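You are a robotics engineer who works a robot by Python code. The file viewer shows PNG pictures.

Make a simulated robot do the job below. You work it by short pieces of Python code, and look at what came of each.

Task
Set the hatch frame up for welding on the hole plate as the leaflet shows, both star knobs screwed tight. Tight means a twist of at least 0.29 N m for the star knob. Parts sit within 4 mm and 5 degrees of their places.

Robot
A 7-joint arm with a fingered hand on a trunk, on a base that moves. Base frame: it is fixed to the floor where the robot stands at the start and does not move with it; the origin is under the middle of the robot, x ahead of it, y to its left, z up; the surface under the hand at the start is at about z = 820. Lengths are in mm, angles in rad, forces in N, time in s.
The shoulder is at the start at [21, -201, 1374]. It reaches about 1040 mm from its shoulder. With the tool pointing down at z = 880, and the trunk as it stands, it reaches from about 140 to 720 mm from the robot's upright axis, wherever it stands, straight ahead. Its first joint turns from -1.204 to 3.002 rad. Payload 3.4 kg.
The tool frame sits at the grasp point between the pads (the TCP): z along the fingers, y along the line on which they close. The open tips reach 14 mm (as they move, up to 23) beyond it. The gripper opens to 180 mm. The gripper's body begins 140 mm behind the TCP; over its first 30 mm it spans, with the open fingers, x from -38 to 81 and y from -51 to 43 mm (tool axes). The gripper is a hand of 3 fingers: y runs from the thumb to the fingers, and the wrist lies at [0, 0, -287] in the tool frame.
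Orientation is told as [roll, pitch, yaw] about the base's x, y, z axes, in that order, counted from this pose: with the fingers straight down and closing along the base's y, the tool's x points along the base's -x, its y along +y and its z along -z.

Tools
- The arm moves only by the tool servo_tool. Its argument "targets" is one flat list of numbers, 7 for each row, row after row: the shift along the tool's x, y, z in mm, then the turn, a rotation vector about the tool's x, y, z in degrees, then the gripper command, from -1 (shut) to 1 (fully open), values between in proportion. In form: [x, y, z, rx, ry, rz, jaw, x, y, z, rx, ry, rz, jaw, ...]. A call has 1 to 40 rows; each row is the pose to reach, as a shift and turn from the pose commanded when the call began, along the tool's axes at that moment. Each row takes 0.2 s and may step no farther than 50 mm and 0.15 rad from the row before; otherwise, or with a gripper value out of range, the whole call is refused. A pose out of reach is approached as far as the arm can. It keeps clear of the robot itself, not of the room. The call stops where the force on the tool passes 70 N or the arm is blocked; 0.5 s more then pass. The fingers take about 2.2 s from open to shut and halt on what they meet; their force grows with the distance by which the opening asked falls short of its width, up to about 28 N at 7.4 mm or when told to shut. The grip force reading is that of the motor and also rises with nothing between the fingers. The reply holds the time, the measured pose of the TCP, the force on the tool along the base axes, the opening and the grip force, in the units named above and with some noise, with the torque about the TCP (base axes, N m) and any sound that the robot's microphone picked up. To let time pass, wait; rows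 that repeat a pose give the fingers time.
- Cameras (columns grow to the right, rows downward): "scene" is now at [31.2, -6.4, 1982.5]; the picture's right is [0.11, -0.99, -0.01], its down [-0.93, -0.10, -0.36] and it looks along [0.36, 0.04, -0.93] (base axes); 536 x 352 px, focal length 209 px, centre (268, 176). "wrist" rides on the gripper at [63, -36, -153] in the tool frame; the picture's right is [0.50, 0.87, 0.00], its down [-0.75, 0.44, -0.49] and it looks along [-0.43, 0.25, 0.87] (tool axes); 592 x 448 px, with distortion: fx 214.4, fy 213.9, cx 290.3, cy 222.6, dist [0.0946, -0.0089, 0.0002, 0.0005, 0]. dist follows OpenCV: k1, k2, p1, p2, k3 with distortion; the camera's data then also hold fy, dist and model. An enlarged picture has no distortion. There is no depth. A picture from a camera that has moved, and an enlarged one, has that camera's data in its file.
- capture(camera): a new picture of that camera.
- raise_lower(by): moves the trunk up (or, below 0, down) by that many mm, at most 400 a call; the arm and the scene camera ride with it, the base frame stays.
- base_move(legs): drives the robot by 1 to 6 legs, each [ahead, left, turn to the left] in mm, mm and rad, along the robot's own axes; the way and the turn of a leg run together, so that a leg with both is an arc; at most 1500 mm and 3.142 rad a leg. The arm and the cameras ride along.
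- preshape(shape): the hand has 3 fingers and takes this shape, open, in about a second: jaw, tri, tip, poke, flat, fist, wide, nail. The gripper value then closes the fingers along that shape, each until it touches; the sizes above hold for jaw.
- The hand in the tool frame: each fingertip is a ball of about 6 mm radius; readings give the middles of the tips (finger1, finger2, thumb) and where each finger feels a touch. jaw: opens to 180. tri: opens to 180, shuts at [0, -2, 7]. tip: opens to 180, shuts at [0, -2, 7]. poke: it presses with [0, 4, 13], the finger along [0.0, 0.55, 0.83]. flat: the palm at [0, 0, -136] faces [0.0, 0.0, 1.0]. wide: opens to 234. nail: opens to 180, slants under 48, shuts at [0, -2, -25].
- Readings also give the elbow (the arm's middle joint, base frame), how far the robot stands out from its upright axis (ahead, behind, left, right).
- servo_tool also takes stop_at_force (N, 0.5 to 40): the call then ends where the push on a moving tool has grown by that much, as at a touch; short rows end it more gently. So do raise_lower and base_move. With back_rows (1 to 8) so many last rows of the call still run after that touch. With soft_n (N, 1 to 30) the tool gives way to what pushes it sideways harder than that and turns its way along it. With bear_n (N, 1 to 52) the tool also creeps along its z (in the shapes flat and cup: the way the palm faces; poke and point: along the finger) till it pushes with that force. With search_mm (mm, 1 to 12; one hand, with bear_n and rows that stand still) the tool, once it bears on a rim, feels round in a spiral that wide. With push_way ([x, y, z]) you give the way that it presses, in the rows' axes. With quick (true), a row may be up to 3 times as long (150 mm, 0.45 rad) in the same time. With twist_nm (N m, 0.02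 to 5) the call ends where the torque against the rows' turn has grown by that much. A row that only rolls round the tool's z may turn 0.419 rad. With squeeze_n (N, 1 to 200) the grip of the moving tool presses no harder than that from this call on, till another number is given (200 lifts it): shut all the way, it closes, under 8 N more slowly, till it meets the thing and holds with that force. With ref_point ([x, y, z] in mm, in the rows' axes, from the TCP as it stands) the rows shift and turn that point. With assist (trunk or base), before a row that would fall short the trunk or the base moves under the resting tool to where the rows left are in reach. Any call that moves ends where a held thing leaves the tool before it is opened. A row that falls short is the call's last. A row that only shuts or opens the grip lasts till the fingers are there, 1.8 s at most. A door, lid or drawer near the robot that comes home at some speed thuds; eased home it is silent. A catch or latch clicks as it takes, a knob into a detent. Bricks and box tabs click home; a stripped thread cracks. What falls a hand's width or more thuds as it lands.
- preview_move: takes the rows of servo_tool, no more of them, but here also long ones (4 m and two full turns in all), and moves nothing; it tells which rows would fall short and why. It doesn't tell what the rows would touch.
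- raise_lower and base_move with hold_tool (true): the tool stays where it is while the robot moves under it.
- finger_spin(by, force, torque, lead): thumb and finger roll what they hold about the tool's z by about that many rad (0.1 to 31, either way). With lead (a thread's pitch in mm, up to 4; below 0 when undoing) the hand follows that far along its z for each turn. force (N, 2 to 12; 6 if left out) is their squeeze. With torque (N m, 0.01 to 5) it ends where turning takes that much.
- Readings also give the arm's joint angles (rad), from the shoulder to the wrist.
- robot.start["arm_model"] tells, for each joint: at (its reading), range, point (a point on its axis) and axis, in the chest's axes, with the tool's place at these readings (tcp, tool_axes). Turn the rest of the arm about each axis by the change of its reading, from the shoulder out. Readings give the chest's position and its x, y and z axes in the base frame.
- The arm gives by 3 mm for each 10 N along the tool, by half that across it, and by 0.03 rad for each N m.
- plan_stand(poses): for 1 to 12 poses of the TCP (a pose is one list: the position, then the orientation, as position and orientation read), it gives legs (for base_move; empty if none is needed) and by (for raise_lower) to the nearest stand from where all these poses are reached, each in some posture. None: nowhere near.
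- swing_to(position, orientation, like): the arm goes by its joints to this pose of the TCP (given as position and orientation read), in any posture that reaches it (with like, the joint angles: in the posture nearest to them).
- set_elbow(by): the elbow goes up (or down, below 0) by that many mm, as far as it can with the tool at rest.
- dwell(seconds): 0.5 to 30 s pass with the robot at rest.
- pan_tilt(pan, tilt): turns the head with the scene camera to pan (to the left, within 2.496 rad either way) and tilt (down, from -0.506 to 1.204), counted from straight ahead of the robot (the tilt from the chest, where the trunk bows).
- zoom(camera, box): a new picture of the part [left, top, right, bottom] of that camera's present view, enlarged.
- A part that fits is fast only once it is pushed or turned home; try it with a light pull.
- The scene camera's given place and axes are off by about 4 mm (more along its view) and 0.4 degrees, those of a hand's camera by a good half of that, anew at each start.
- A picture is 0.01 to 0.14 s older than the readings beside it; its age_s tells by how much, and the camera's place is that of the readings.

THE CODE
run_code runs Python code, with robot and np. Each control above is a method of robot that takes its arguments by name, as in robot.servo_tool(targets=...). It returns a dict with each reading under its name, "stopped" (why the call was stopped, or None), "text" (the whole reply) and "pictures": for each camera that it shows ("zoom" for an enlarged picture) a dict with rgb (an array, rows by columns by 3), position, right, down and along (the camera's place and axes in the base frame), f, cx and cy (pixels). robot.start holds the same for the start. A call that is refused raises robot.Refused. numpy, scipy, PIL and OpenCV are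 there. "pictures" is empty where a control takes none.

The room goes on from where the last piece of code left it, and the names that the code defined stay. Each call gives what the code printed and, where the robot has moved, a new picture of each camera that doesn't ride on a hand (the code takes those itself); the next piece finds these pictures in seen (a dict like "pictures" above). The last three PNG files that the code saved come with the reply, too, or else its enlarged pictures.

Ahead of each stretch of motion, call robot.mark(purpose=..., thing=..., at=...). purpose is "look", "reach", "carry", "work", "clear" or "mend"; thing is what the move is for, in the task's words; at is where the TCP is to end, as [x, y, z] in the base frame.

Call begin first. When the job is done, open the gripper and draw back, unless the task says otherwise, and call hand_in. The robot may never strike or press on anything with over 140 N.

Request:
begin()

```text
The code runs in /workdir/runs/start0.
t: 0.0
position: [429.1, -516.4, 1152.1]
orientation: [0.001, 0.003, 0.001]
contact_force: [0.0, 0.4, 0.3]
wrist_torque: [0.01, 0.0, -0.03]
opening: 179.9
gripper_force: 0.1
shape: jaw
fingertips: [[83.3, 47.7, 7.2], [-83.2, 48.1, 7.3], [-0.1, -96.5, 6.7]]
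joint angles: [1.283, 1.515, -1.079, 2.0, 1.635, -1.765, -1.084]
elbow: [74.5, -586.5, 1372.8]
trunk travel left (down, up): [-480.0, 63.0]
robot x, y, heading: [-0.4, 1.2, -0.0]
stands out: [521.0, 257.0, 238.0, 663.0]
chest position: [3.6, -8.7, 1374.3]
chest axes: [[1.0, 0.0, -0.0038], [0.0, 1.0, 0.0062], [0.0038, -0.0062, 1.0]]
head pan, tilt: [0.105, 1.201]
at 0 s; pictures: scene
```

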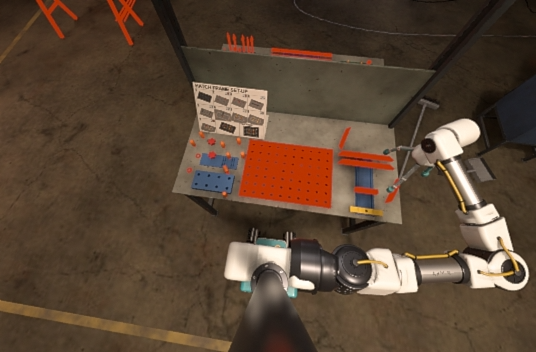

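```python
from PIL import Image
import json
print(robot.start.keys())
print(robot.start['arm_model'])
def save(p,name,scale=1):
    im=Image.fromarray(p['rgb'])
    if scale!=1: im=im.resize((int(im.width*scale),int(im.height*scale)),Image.LANCZOS)
    im.save(name)
r=robot.zoom(camera='scene',box=[185,75,275,145])
p=r['pictures']['zoom']; print(p['rgb'].shape,{k:v for k,v in p.items() if k!='rgb'})
save(p,'leaf.png',2)
r=robot.zoom(camera='scene',box=[180,125,260,205])
p=r['pictures']['zoom']; save(p,'left.png',2); zl=p
r=robot.zoom(camera='scene',box=[320,120,420,225])
p=r['pictures']['zoom']; save(p,'right.png',2); zr=p
```

```text
dict_keys(['stopped', 'text', 't', 'position', 'orientation', 'contact_force', 'wrist_torque', 'opening', 'gripper_force', 'shape', 'fingertips', 'joint angles', 'elbow', 'trunk travel left (down, up)', 'robot x, y, heading', 'stands out', 'chest position', 'chest axes', 'head pan, tilt', 'pictures', 'arm_model'])
{'at': [1.28264, 1.51512, -1.07861, 2.00102, 1.63572, -1.76366, -1.08385], 'range': [[-1.15192, 2.96706], [-0.40143, 2.56563], [-2.56563, 2.56563], [0.03491, 2.51327], [-2.86234, 2.86234], [-2.00713, 2.00713], [-3.00197, 3.00197]], 'point': [[17.8, -117.5, 1.3], [17.8, -192.4, 1.8], [23.9, -307.7, 0.7], [69.7, -575.0, 4.7], [182.8, -551.0, 28.7], [423.1, -498.0, 75.4], [423.3, -498.7, 20.4]], 'axis': [[0.0, -1.0, 0.0062], [-0.2826, -0.006, -0.9592], [0.0533, -0.9985, -0.0095], [-0.2036, -0.0202, 0.9789], [0.8663, 0.4621, 0.1897], [0.4684, -0.8834, 0.013], [0.0043, -0.0124, -0.9999]], 'slides': [False, False, False, False, False, False, False], 'tcp': [424.3, -501.6, -211.8], 'tool_axes': [[-1.0, -0.0005, -0.0043], [-0.0005, 0.9999, -0.0124], [0.0043, -0.0124, -0.9999]]}
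(352, 536, 3) {'position': array([  31.2,   -6.4, 1982.5]), 'right': array([ 0.1053, -0.9944, -0.0063]), 'down': array([-0.9274, -0.0959, -0.3615]), 'along': array([ 0.3588,  0.044 , -0.9324]), 'f': 1052.4, 'cx': 459.1, 'cy': 507.9, 'age_s': 0.023}
at 0 s; pictures: leaf.png, left.png, right.png
```

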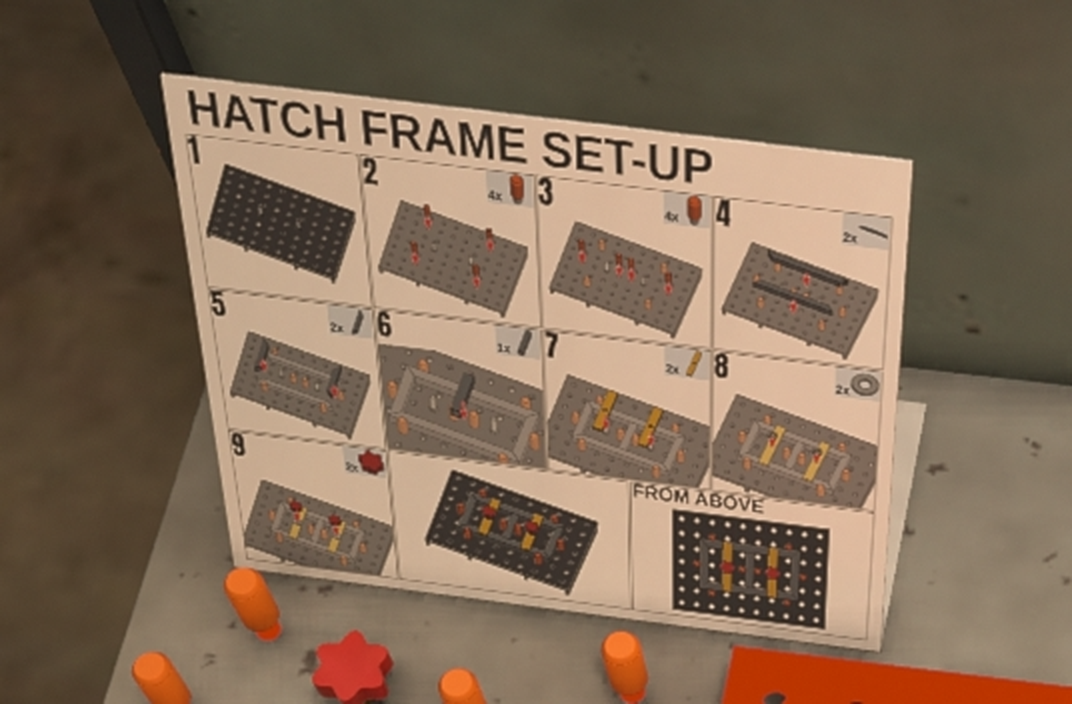

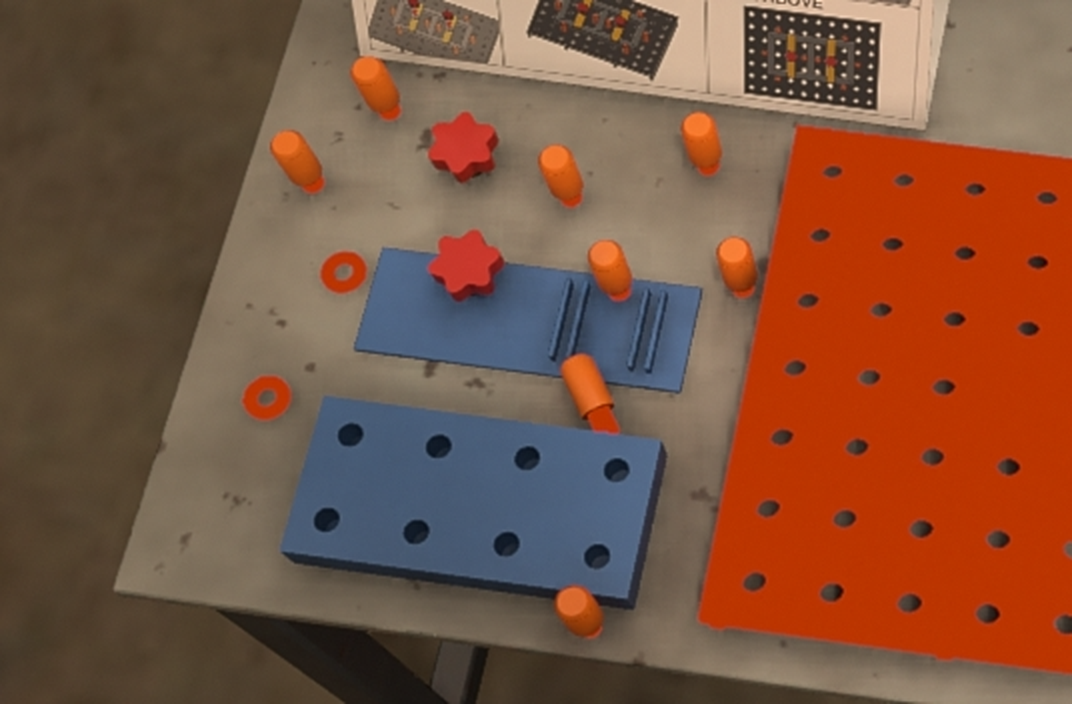

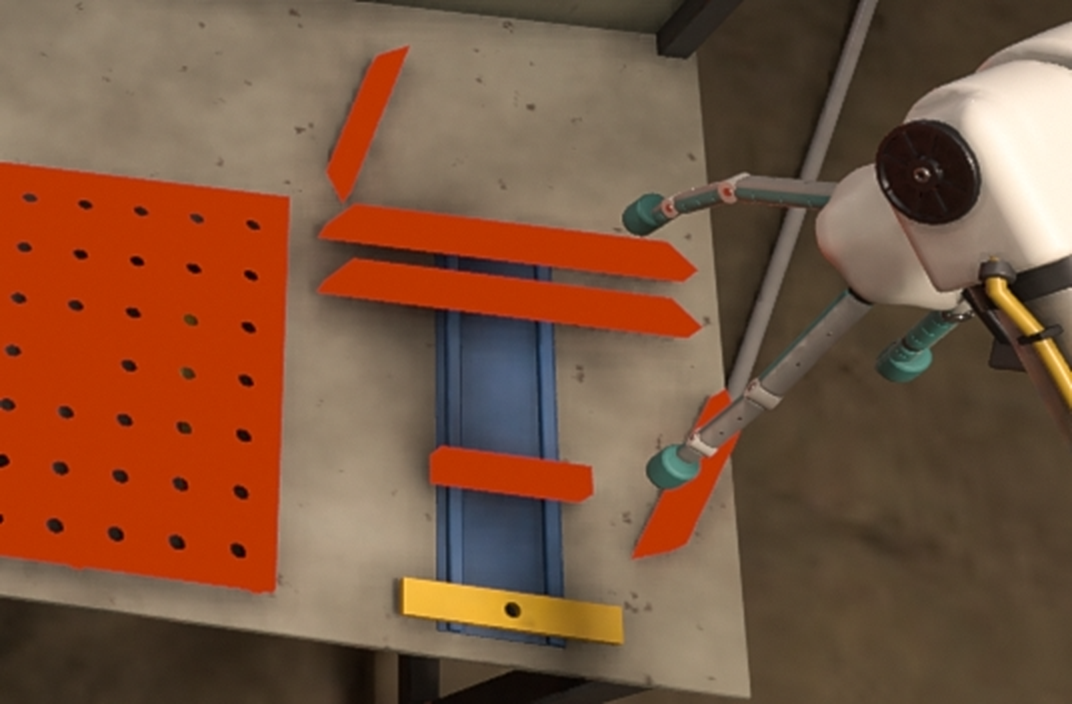

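```python
r=robot.zoom(camera='scene',box=[236,133,340,213])
p=r['pictures']['zoom']; save(p,'plate.png',2); zp=p
r=robot.zoom(camera='scene',box=[232,110,272,142])
p=r['pictures']['zoom']; save(p,'leaf2.png',2)
r=robot.zoom(camera='scene',box=[160,20,440,240])
p=r['pictures']['zoom']; save(p,'all.png',2)
```

```text
at 0 s; pictures: plate.png, leaf2.png, all.png
```

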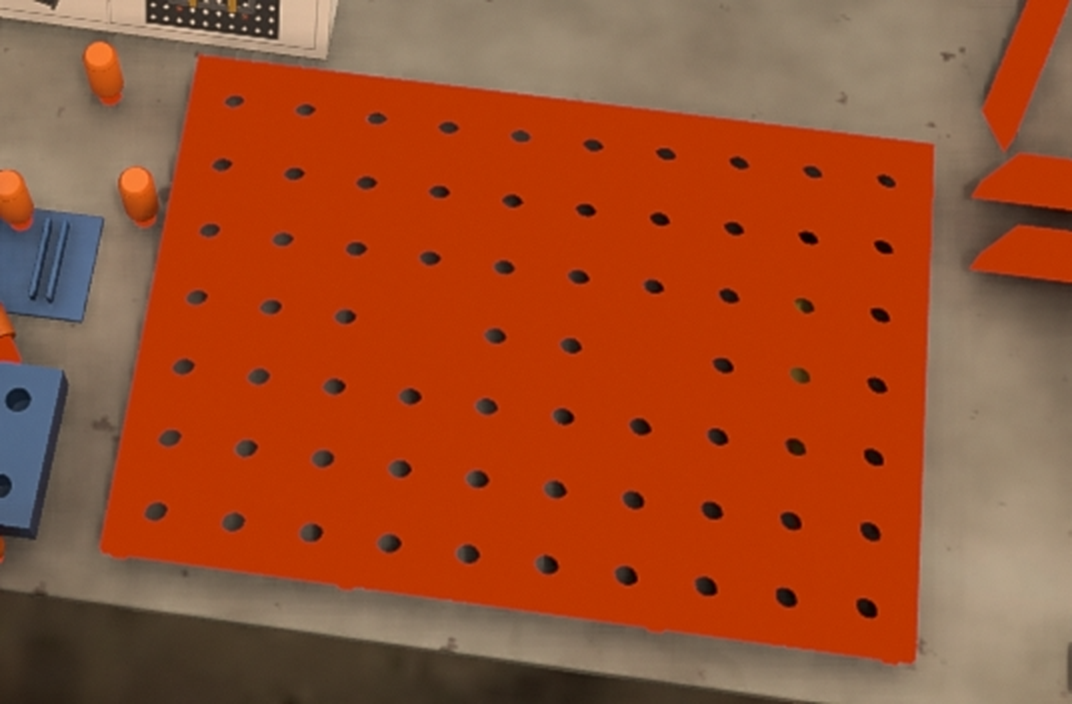

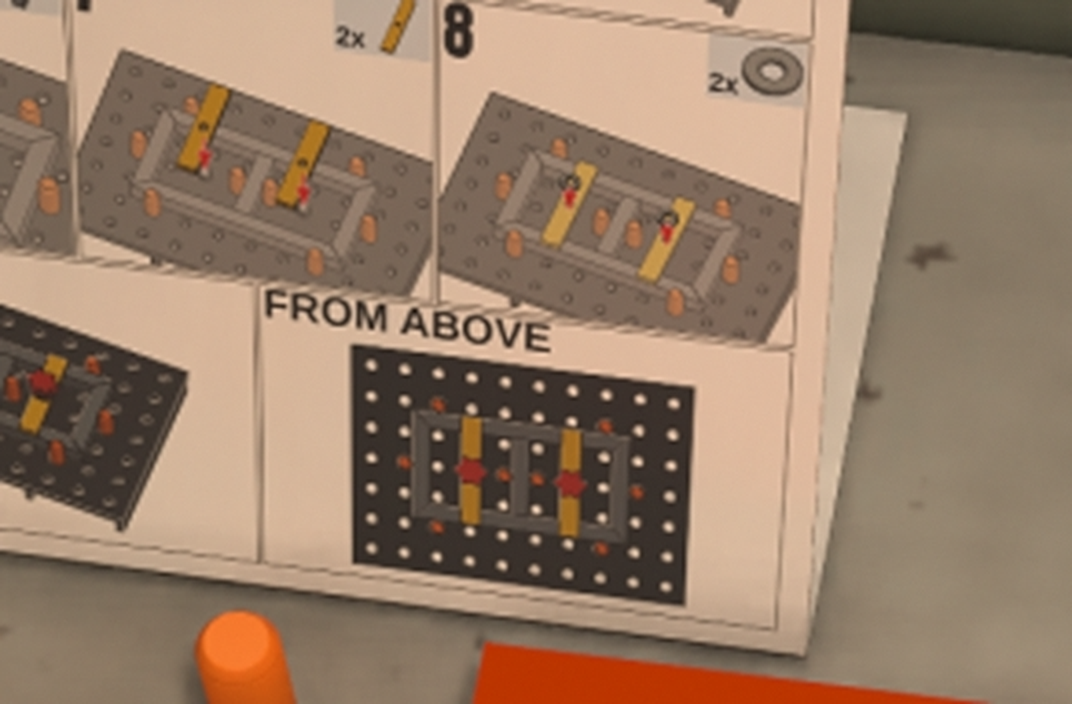

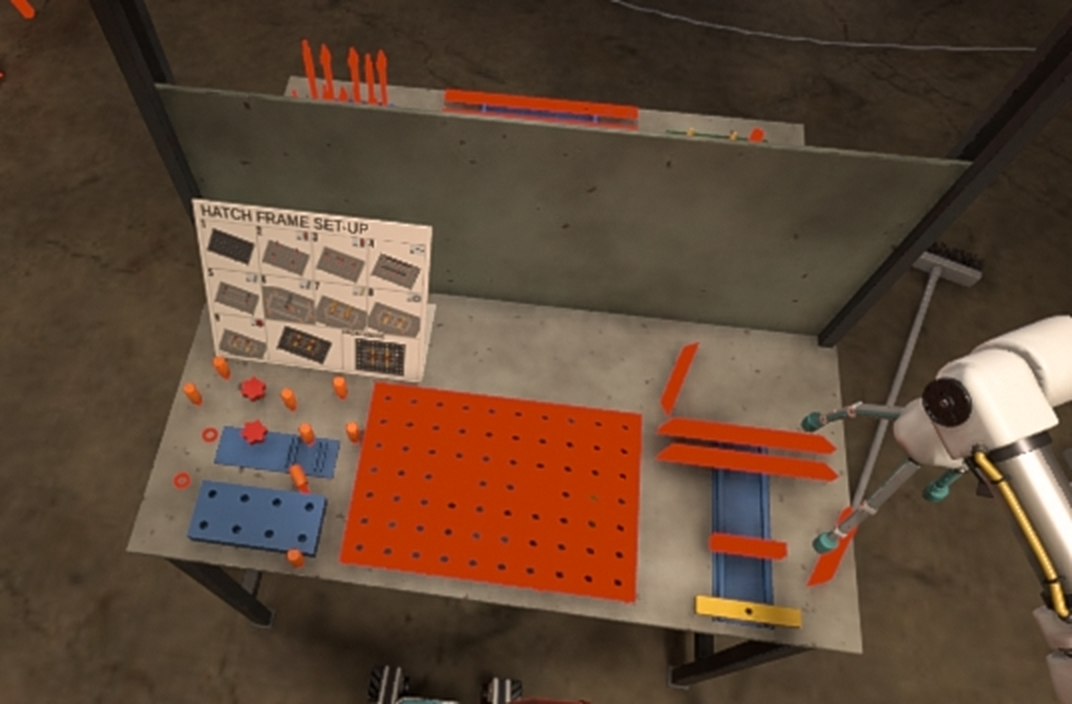

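```python
import cv2
def ray(p,u,v):
    d=np.array(p['along'])+np.array(p['right'])*(u-p['cx'])/p['f']+np.array(p['down'])*(v-p['cy'])/p['f']
    return d/np.linalg.norm(d)
def onz(p,u,v,z):
    d=ray(p,u,v); o=np.array(p['position']); return o+d*(z-o[2])/d[2]
def proj(p,X):
    X=np.array(X,float)-np.array(p['position'])
    z=X@np.array(p['along'])
    return np.stack([p['cx']+p['f']*(X@np.array(p['right']))/z, p['cy']+p['f']*(X@np.array(p['down']))/z],-1)
def holes(p,amin=15,amax=400):
    im=p['rgb'].astype(float)
    red=(im[...,0]-im[...,1])
    m=(red>90).astype(np.uint8)
    n,lab,st,ce=cv2.connectedComponentsWithStats(1-m)
    out=[]
    for i in range(1,n):
        if amin<st[i,4]<amax:
            x,y,w,h=st[i,:4]
            if x<3 or y<3 or x+w>im.shape[1]-3 or y+h>im.shape[0]-3: continue
            sub=red[y-2:y+h+2,x-2:x+w+2]
            bg=np.median(np.r_[sub[0],sub[-1],sub[:,0],sub[:,-1]])
            wt=np.clip((bg-sub-10)/(bg-30),0,1)
            yy,xx=np.mgrid[y-2:y+h+2,x-2:x+w+2]
            out.append([(wt*xx).sum()/wt.sum(),(wt*yy).sum()/wt.sum(),wt.sum()])
    return np.array(out)
H=holes(zp); print(len(H))
for z in (820,840,860):
    P=np.array([onz(zp,u+.5,v+.5,z) for u,v,_ in H])
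    print(z,P[:,0].min(),P[:,0].max(),P[:,1].min(),P[:,1].max())
P=np.array([onz(zp,u+.5,v+.5,850) for u,v,_ in H])
print(np.round(P[np.lexsort((P[:,1],np.round(P[:,0]/50)))][:,:2],1))
r=robot.zoom(camera='scene',box=[300,155,340,190])
save(r['pictures']['zoom'],'a.png',2)
r=robot.zoom(camera='scene',box=[205,155,245,200])
save(r['pictures']['zoom'],'b.png',2)
r=robot.zoom(camera='scene',box=[190,85,235,120])
save(r['pictures']['zoom'],'c.png',2)
```

```text
68
820 354.14712738409656 681.636581991776 -305.03896767186296 172.34896501063022
840 348.59104777318737 670.4462752048207 -299.9010929592288 169.27371399969465
860 343.0349681622782 659.2559684178655 -294.7632182465946 166.19846298875908
[[ 345.8 -285.8]
 [ 347.5 -235.4]
 [ 349.5 -184.9]
 [ 351.3 -134.4]
 [ 353.1  -84. ]
 [ 354.9  -33.6]
 [ 356.8   16.8]
 [ 358.6   67.1]
 [ 360.5  117.4]
 [ 362.3  167.7]
 [ 396.2 -287.7]
 [ 398.1 -237.1]
 [ 399.8 -186.9]
 [ 401.7 -136.3]
 [ 403.5  -85.8]
 [ 405.4  -35.5]
 [ 407.2   14.9]
 [ 409.    65.2]
 [ 410.8  115.7]
 [ 412.7  165.9]
 [ 446.7 -289.6]
 [ 448.5 -239.3]
 [ 450.3 -188.6]
 [ 452.1 -138.2]
 [ 453.9  -87.8]
 [ 455.7  -37.3]
 [ 457.6   13.1]
 [ 459.4   63.4]
 [ 461.3  113.7]
 [ 463.1  164.1]
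 [ 497.  -291.6]
 [ 498.9 -241.1]
 [ 500.8 -190.6]
 [ 504.4  -89.6]
 [ 506.3  -39.2]
 [ 509.9   61.6]
 [ 511.7  111.9]
 [ 513.5  162.3]
 [ 547.6 -293.4]
 [ 549.4 -242.9]
 [ 551.3 -192.6]
 [ 553.  -141.9]
 [ 554.9  -91.5]
 [ 556.8  -41.1]
 [ 558.4    9.3]
 [ 560.3   59.5]
 [ 562.2  110. ]
 [ 563.9  160.2]
 [ 598.1 -295.4]
 [ 599.9 -244.9]
 [ 601.7 -194.5]
 [ 603.6 -144. ]
 [ 605.4  -93.5]
 [ 607.1  -43. ]
 [ 608.9    7.4]
 [ 610.7   57.8]
 [ 612.6  108.1]
 [ 614.4  158.5]
 [ 648.6 -297.3]
 [ 650.5 -246.8]
 [ 652.2 -196.4]
 [ 654.1 -145.9]
 [ 655.8  -95.5]
 [ 657.7  -45. ]
 [ 659.3    5.4]
 [ 661.3   56. ]
 [ 663.1  106.4]
 [ 664.9  156.7]]
at 0 s; pictures: a.png, b.png, c.png
```

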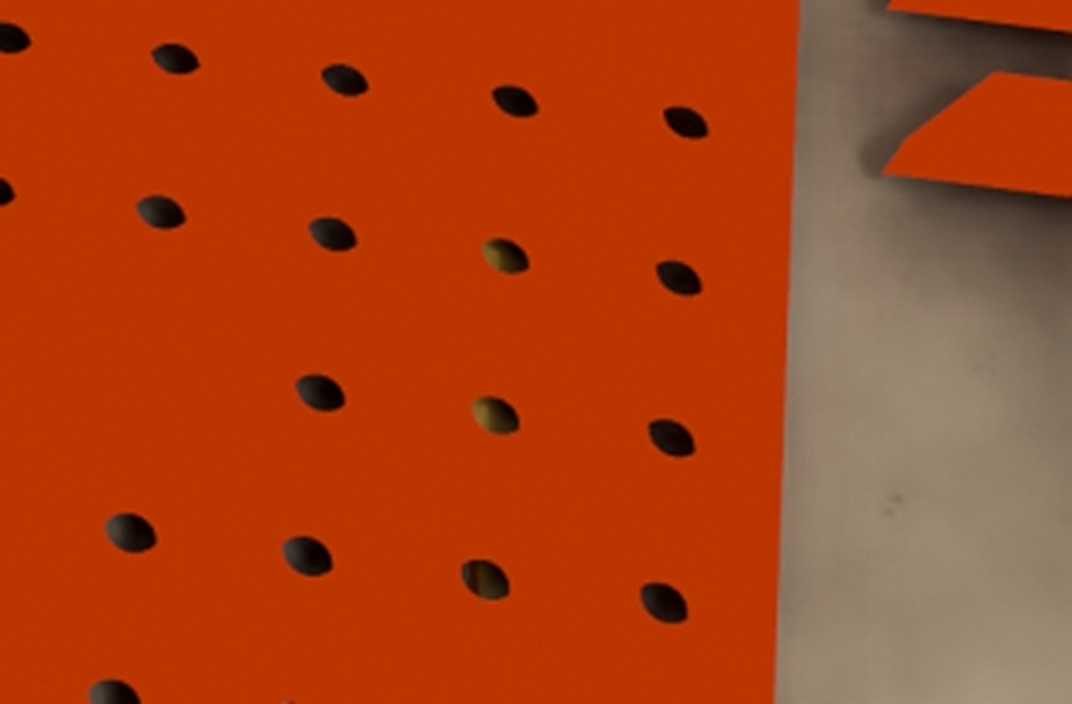

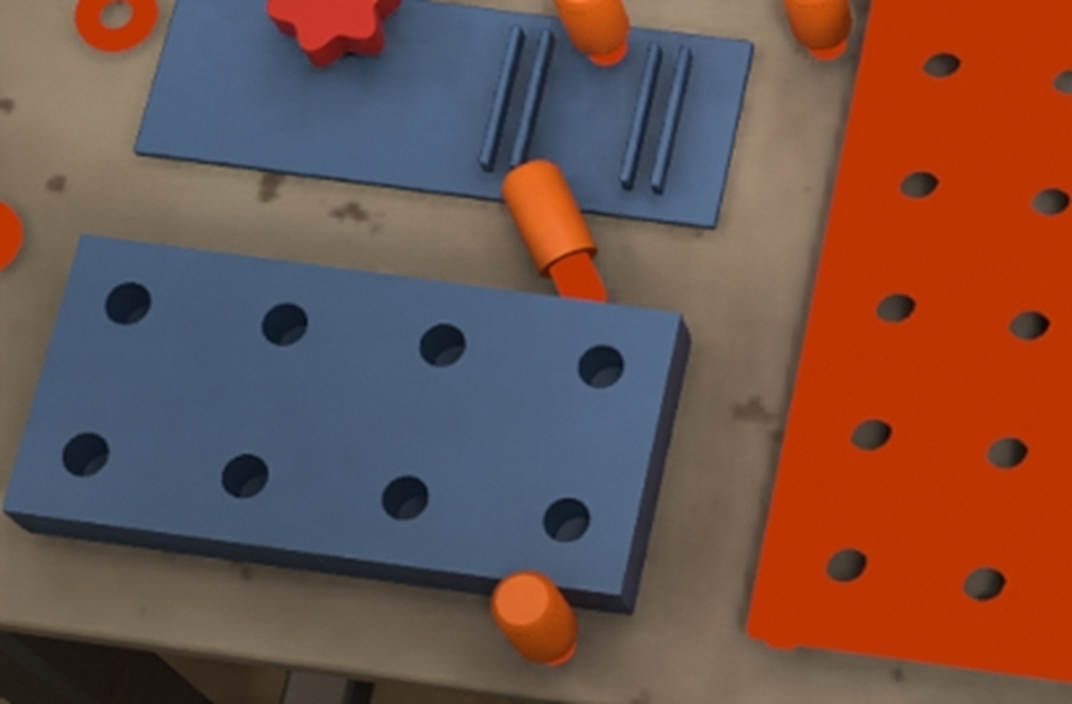

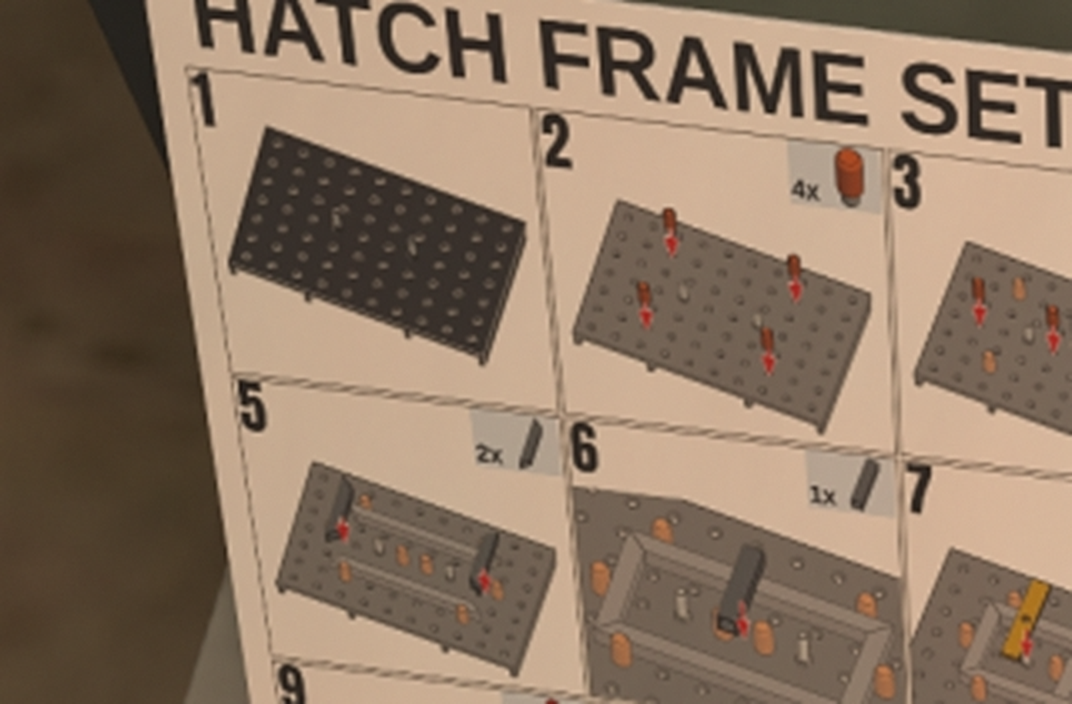

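```python
r=robot.capture(camera='wrist')
p=r['pictures']['wrist']; w0=p; print({k:v for k,v in p.items() if k!='rgb'})
save(p,'a.png',2)
r=robot.zoom(camera='scene',box=[375,130,455,210])
save(r['pictures']['zoom'],'b.png',2)
r=robot.zoom(camera='scene',box=[215,215,335,315])
save(r['pictures']['zoom'],'c.png',2)
print(r['text'])
```

```text
{'position': array([ 365. , -553.2, 1305.2]), 'right': array([-0.5003,  0.8659,  0.002 ]), 'down': array([0.7541, 0.4346, 0.4923]), 'along': array([ 0.4253,  0.2479, -0.8704]), 'f': 214.4, 'cx': 290.3, 'cy': 222.6, 'fy': 213.9, 'dist': array([ 0.0946, -0.0089,  0.0002,  0.0005,  0.    ]), 'model': 'radial', 'age_s': 0.038}
3.52 times; it has an f, cx and cy of its own
at 0 s; pictures: a.png, b.png, c.png
```

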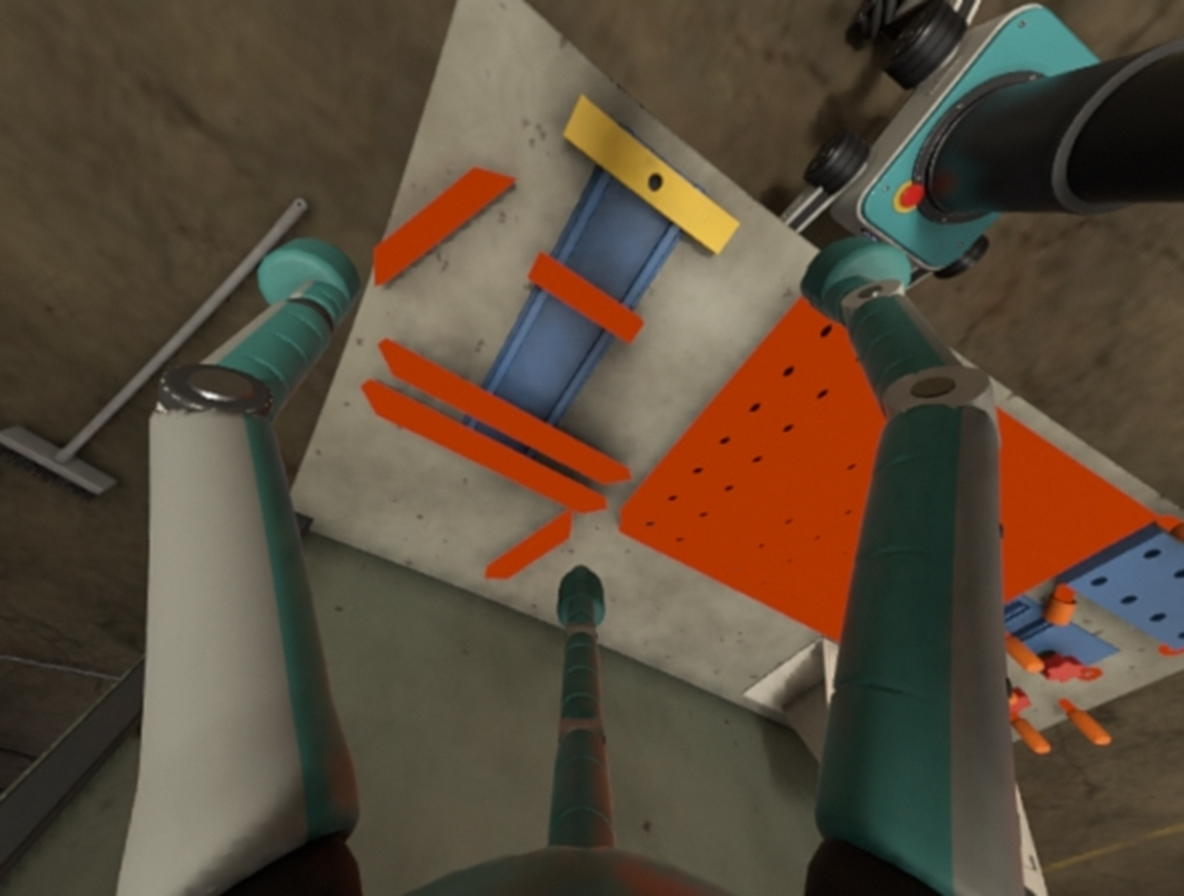

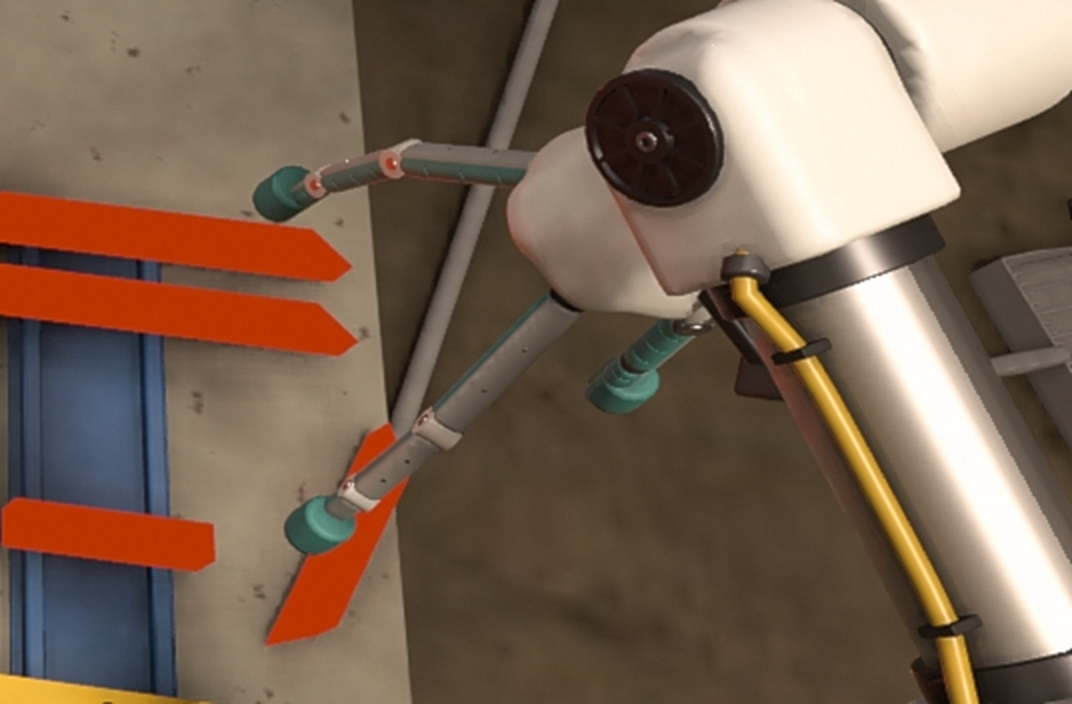

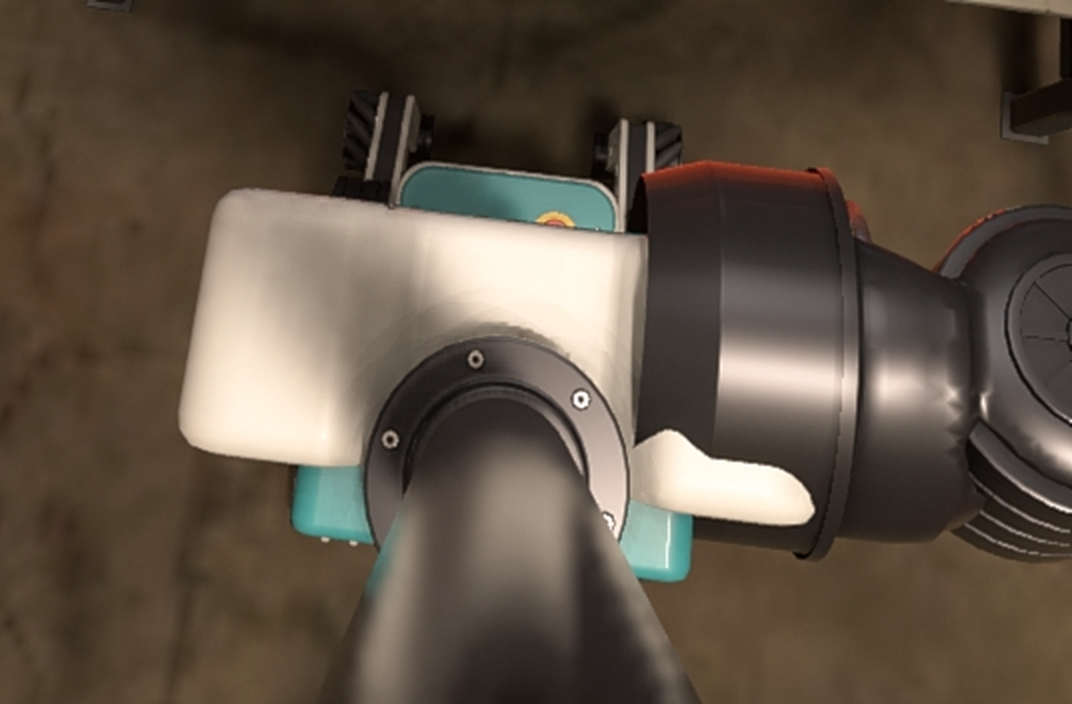

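```python
r=robot.zoom(camera='wrist',box=[170,35,390,200]); wA=r['pictures']['zoom']; save(wA,'a.png',2); print({k:v for k,v in wA.items() if k!='rgb'})
r=robot.zoom(camera='wrist',box=[170,160,350,300]); wB=r['pictures']['zoom']; save(wB,'b.png',2)
r=robot.zoom(camera='wrist',box=[480,250,592,390]); wC=r['pictures']['zoom']; save(wC,'c.png',2)
```

```text
{'position': array([ 365. , -553.2, 1305.2]), 'right': array([-0.5003,  0.8659,  0.002 ]), 'down': array([0.7541, 0.4346, 0.4923]), 'along': array([ 0.4253,  0.2479, -0.8704]), 'f': 591.0, 'cx': 322.6, 'cy': 499.9, 'age_s': 0.038}
at 0 s; pictures: a.png, b.png, c.png
```

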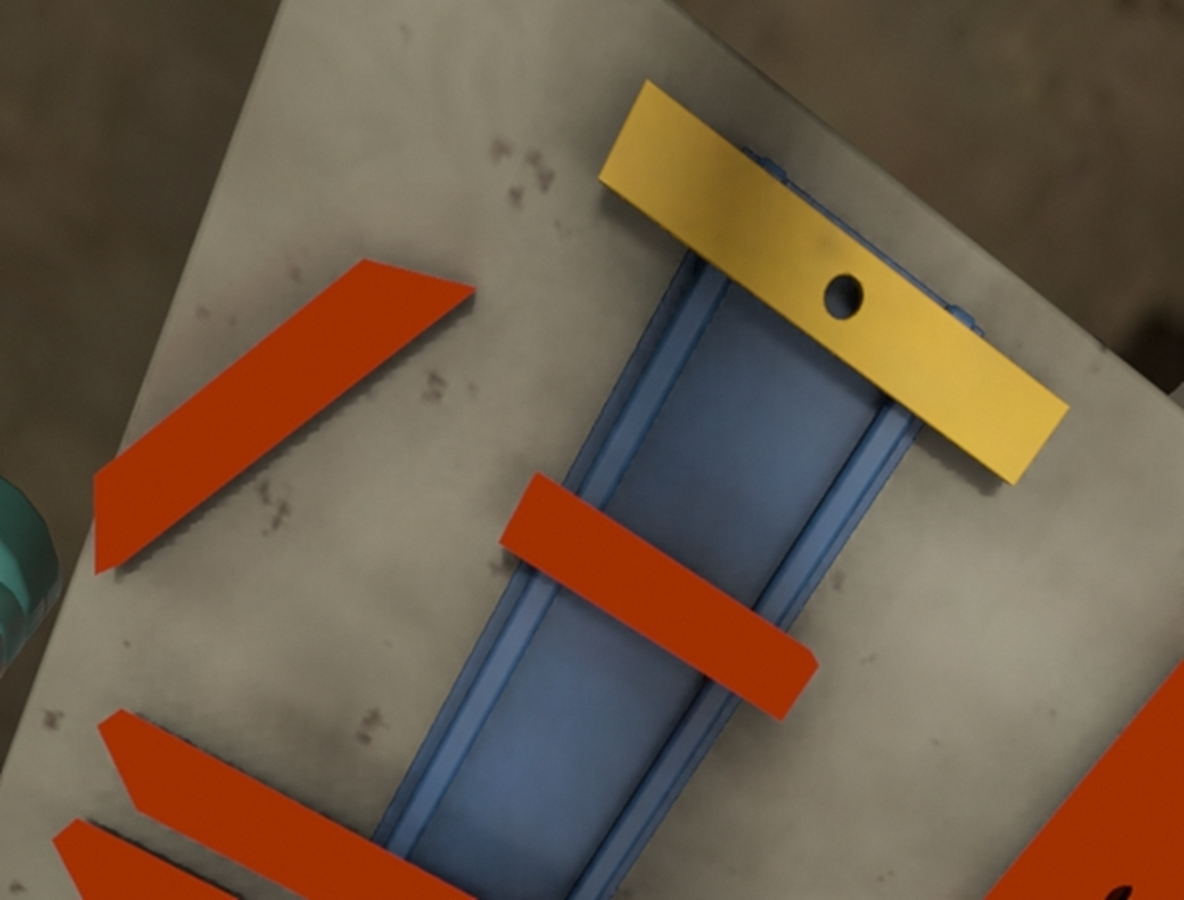

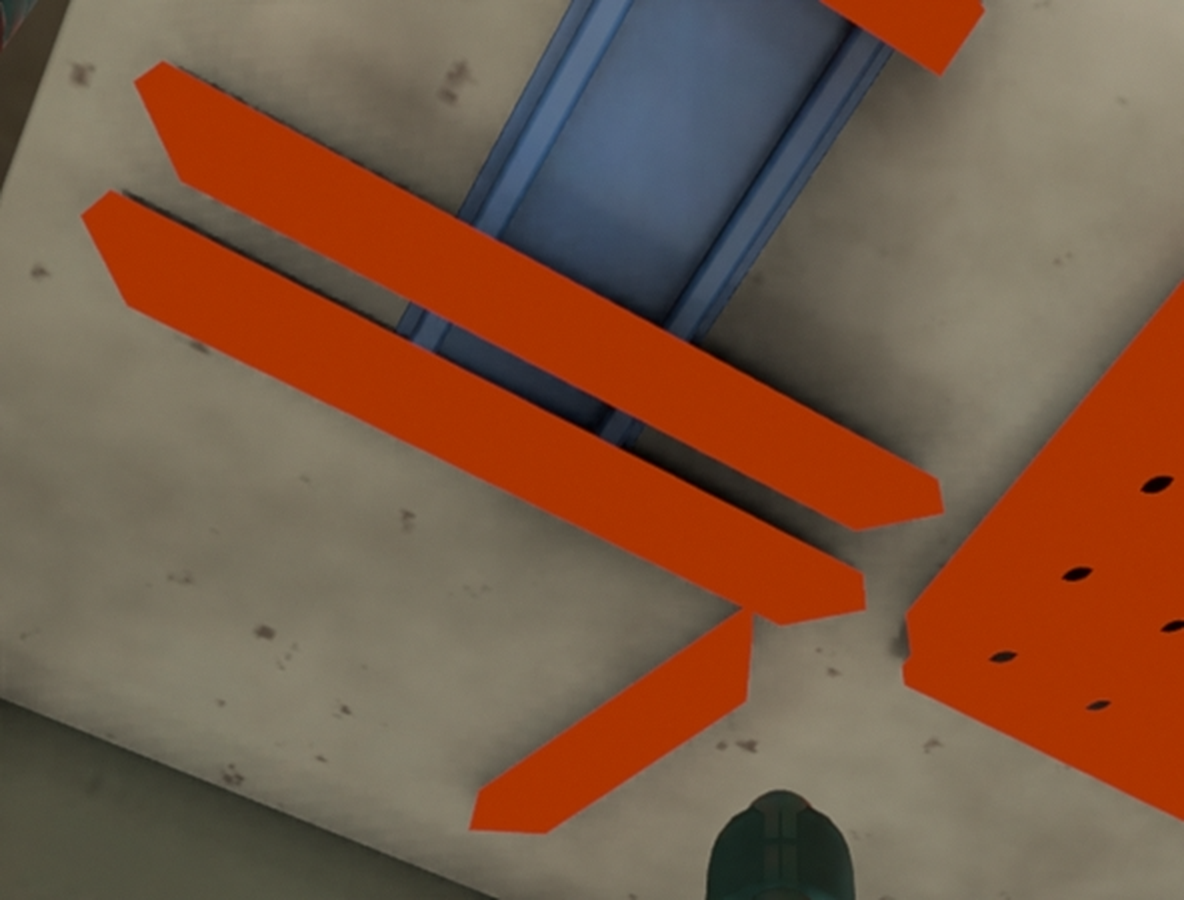

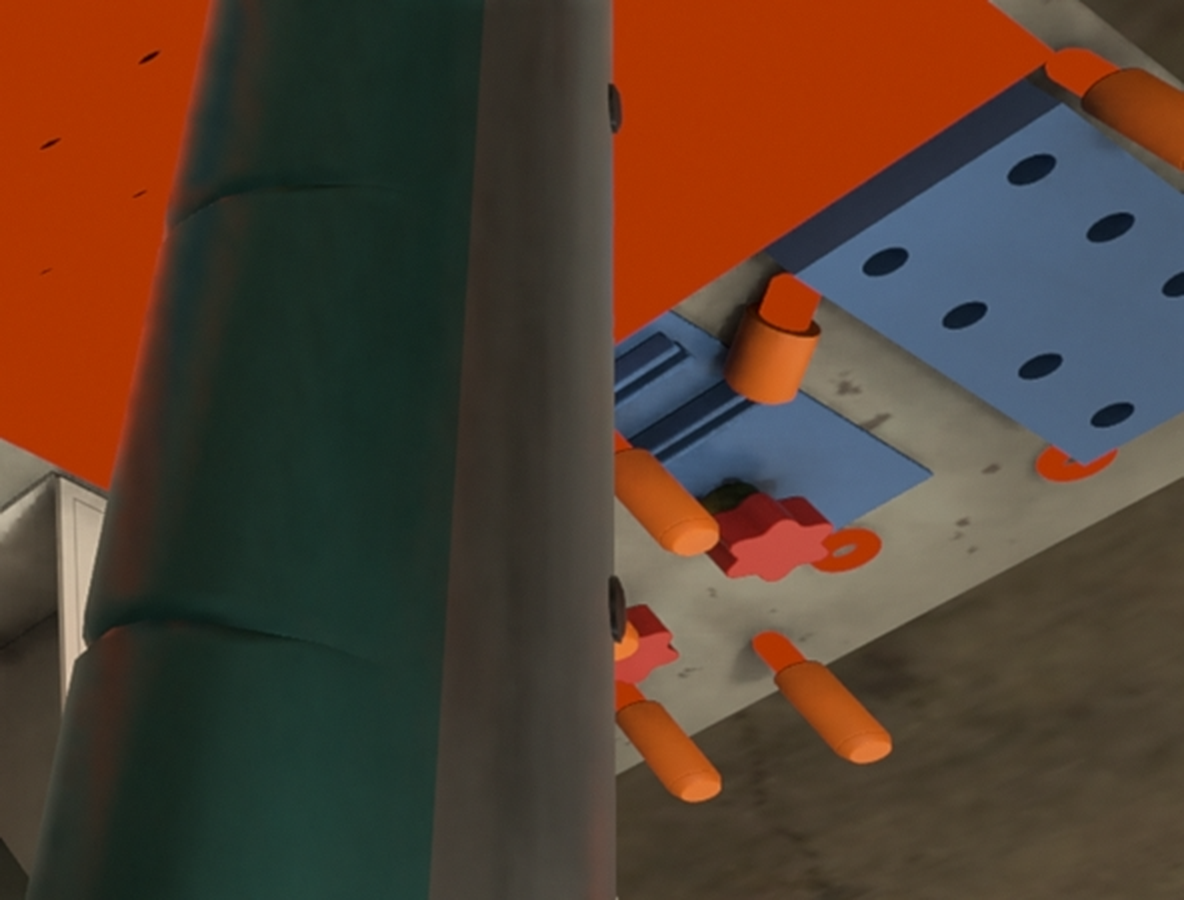

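```python
np.set_printoptions(precision=1,suppress=True,linewidth=160)
def tri(obs):
    A=np.zeros((3,3));b=np.zeros(3)
    for p,u,v in obs:
        d=ray(p,u,v); M=np.eye(3)-np.outer(d,d); A+=M; b+=M@np.array(p['position'])
    X=np.linalg.solve(A,b)
    res=[np.linalg.norm(np.cross(X-np.array(p['position']),ray(p,u,v))) for p,u,v in obs]
    return X,np.array(res)
def T2(*obs): return tri([(p,u/2,v/2) for p,u,v in obs])
print('strap hole',T2((zr,513,609),(wA,843,296)))
print('strap c1',T2((zr,403,577),(wA,1013,484)))
print('strap c2',T2((zr,624,608),(wA,599,180)))
print('strap c3',T2((zr,623,641),(wA,647,80)))
print('strap c4',T2((zr,403,611),(wA,1069,407)))
print('hole r1c10',T2((zr,252,225),(wB,1002,657)))
print('hole r2c10',T2((zr,250,275),(wB,1076,574)))
print('hole r3c10',T2((zr,248,327),(wB,1156,484)))
print('block hole',T2((zl,616,469),(wC,885,261)),T2((zl,596,556),(wC,1031,169)),T2((zl,350,434),(wC,1112,414)))
print('washer',T2((zl,343,272),(wC,846,550)))
print('pin top',T2((zl,287,143),(wC,871,748)),T2((zl,367,69),(wC,701,787)),T2((zl,604,254),(wC,690,540)))
print('knob top',T2((zl,464,258),(wC,778,552)))
print('table corners',[onz(zl,114/2,591/2,820),onz(zr,750/2,697/2,820),onz(zr,696/2,55/2,820)])
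for n,(u,v) in dict(w1=(343,272),w2=(267,398)).items(): print(n,onz(zl,u/2,v/2,823))
for n,(u,v) in dict(p1=(367,69),p2=(287,143),p3=(554,158),p4=(697,126),p5=(604,254),p6=(733,251),p7=(573,601)).items(): print(n,onz(zl,u/2,v/2,885))
for n,(u,v) in dict(k1=(462,142),k2=(464,258)).items(): print(n,onz(zl,u/2,v/2,860))
print('leaflet bottom',onz(zl,361/2,57/2,820),onz(zl,924/2,127/2,820))
```

```text
strap hole (array([ 321. , -503. ,  856.1]), array([2.9, 2.9]))
strap c1 (array([ 338.4, -417.6,  853.4]), array([2., 2.]))
strap c2 (array([ 332. , -588.5,  859. ]), array([5.2, 5.2]))
strap c3 (array([ 304.1, -587.3,  856.5]), array([3.6, 3.6]))
strap c4 (array([ 309.9, -416.5,  853.8]), array([1.8, 1.8]))
hole r1c10 (array([ 638. , -291.6,  866.5]), array([1.4, 1.4]))
hole r2c10 (array([ 589. , -290.1,  866.5]), array([1.1, 1.1]))
hole r3c10 (array([ 539.7, -288.7,  866.4]), array([0.6, 0.6]))
block hole (array([426.5, 268.3, 852.8]), array([2.1, 2.1])) (array([366.9, 271.1, 852.1]), array([1.5, 1.5])) (array([432.3, 447.7, 852.6]), array([2.6, 2.6]))
washer (array([559.6, 489.8, 828.2]), array([3.1, 3.1]))
pin top (array([624.9, 525.7, 884.9]), array([4.1, 4.1])) (array([688.6, 484.3, 884.8]), array([4., 4.])) (array([564.8, 294.6, 886.8]), array([1.9, 1.9]))
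knob top (array([564.3, 396.7, 858.7]), array([3.2, 3.2]))
table corners [array([321.3, 591.6, 820. ]), array([ 274.8, -706.9,  820. ]), array([ 894.4, -731. ,  820. ])]
w1 [565.4 492.6 823. ]
w2 [465.8 522.8 823. ]
p1 [693.2 484.8 885. ]
p2 [629.6 526.4 885. ]
p3 [636.6 342.1 885. ]
p4 [671.4 248.9 885. ]
p5 [567.8 295.3 885. ]
p6 [578.9 209.9 885. ]
p7 [328.3 272.4 885. ]
k1 [656.5 416.5 860. ]
k2 [567.3 396.8 860. ]
leaflet bottom [742.1 520.7 820. ] [725.2  99.7 820. ]
at 0 s; pictures: none, as the robot has not moved
```

```python
r=robot.zoom(camera='scene',box=[303,150,339,205]); 
ims=[]
for k in range(8):
    ims.append(robot.zoom(camera='scene',box=[305,163,335,193])['pictures']['zoom']['rgb'].astype(float))
m=np.mean(ims,0)
g=(np.clip(m/140,0,1)**0.6*255).astype(np.uint8)
Image.fromarray(g).resize((1608,1056),Image.LANCZOS).save('a.png')
r=robot.zoom(camera='scene',box=[255,90,345,150]); save(r['pictures']['zoom'],'b.png',2)
r=robot.zoom(camera='scene',box=[130,170,450,300]); save(r['pictures']['zoom'],'c.png',2)
```

```text
at 0 s; pictures: a.png, b.png, c.png
```

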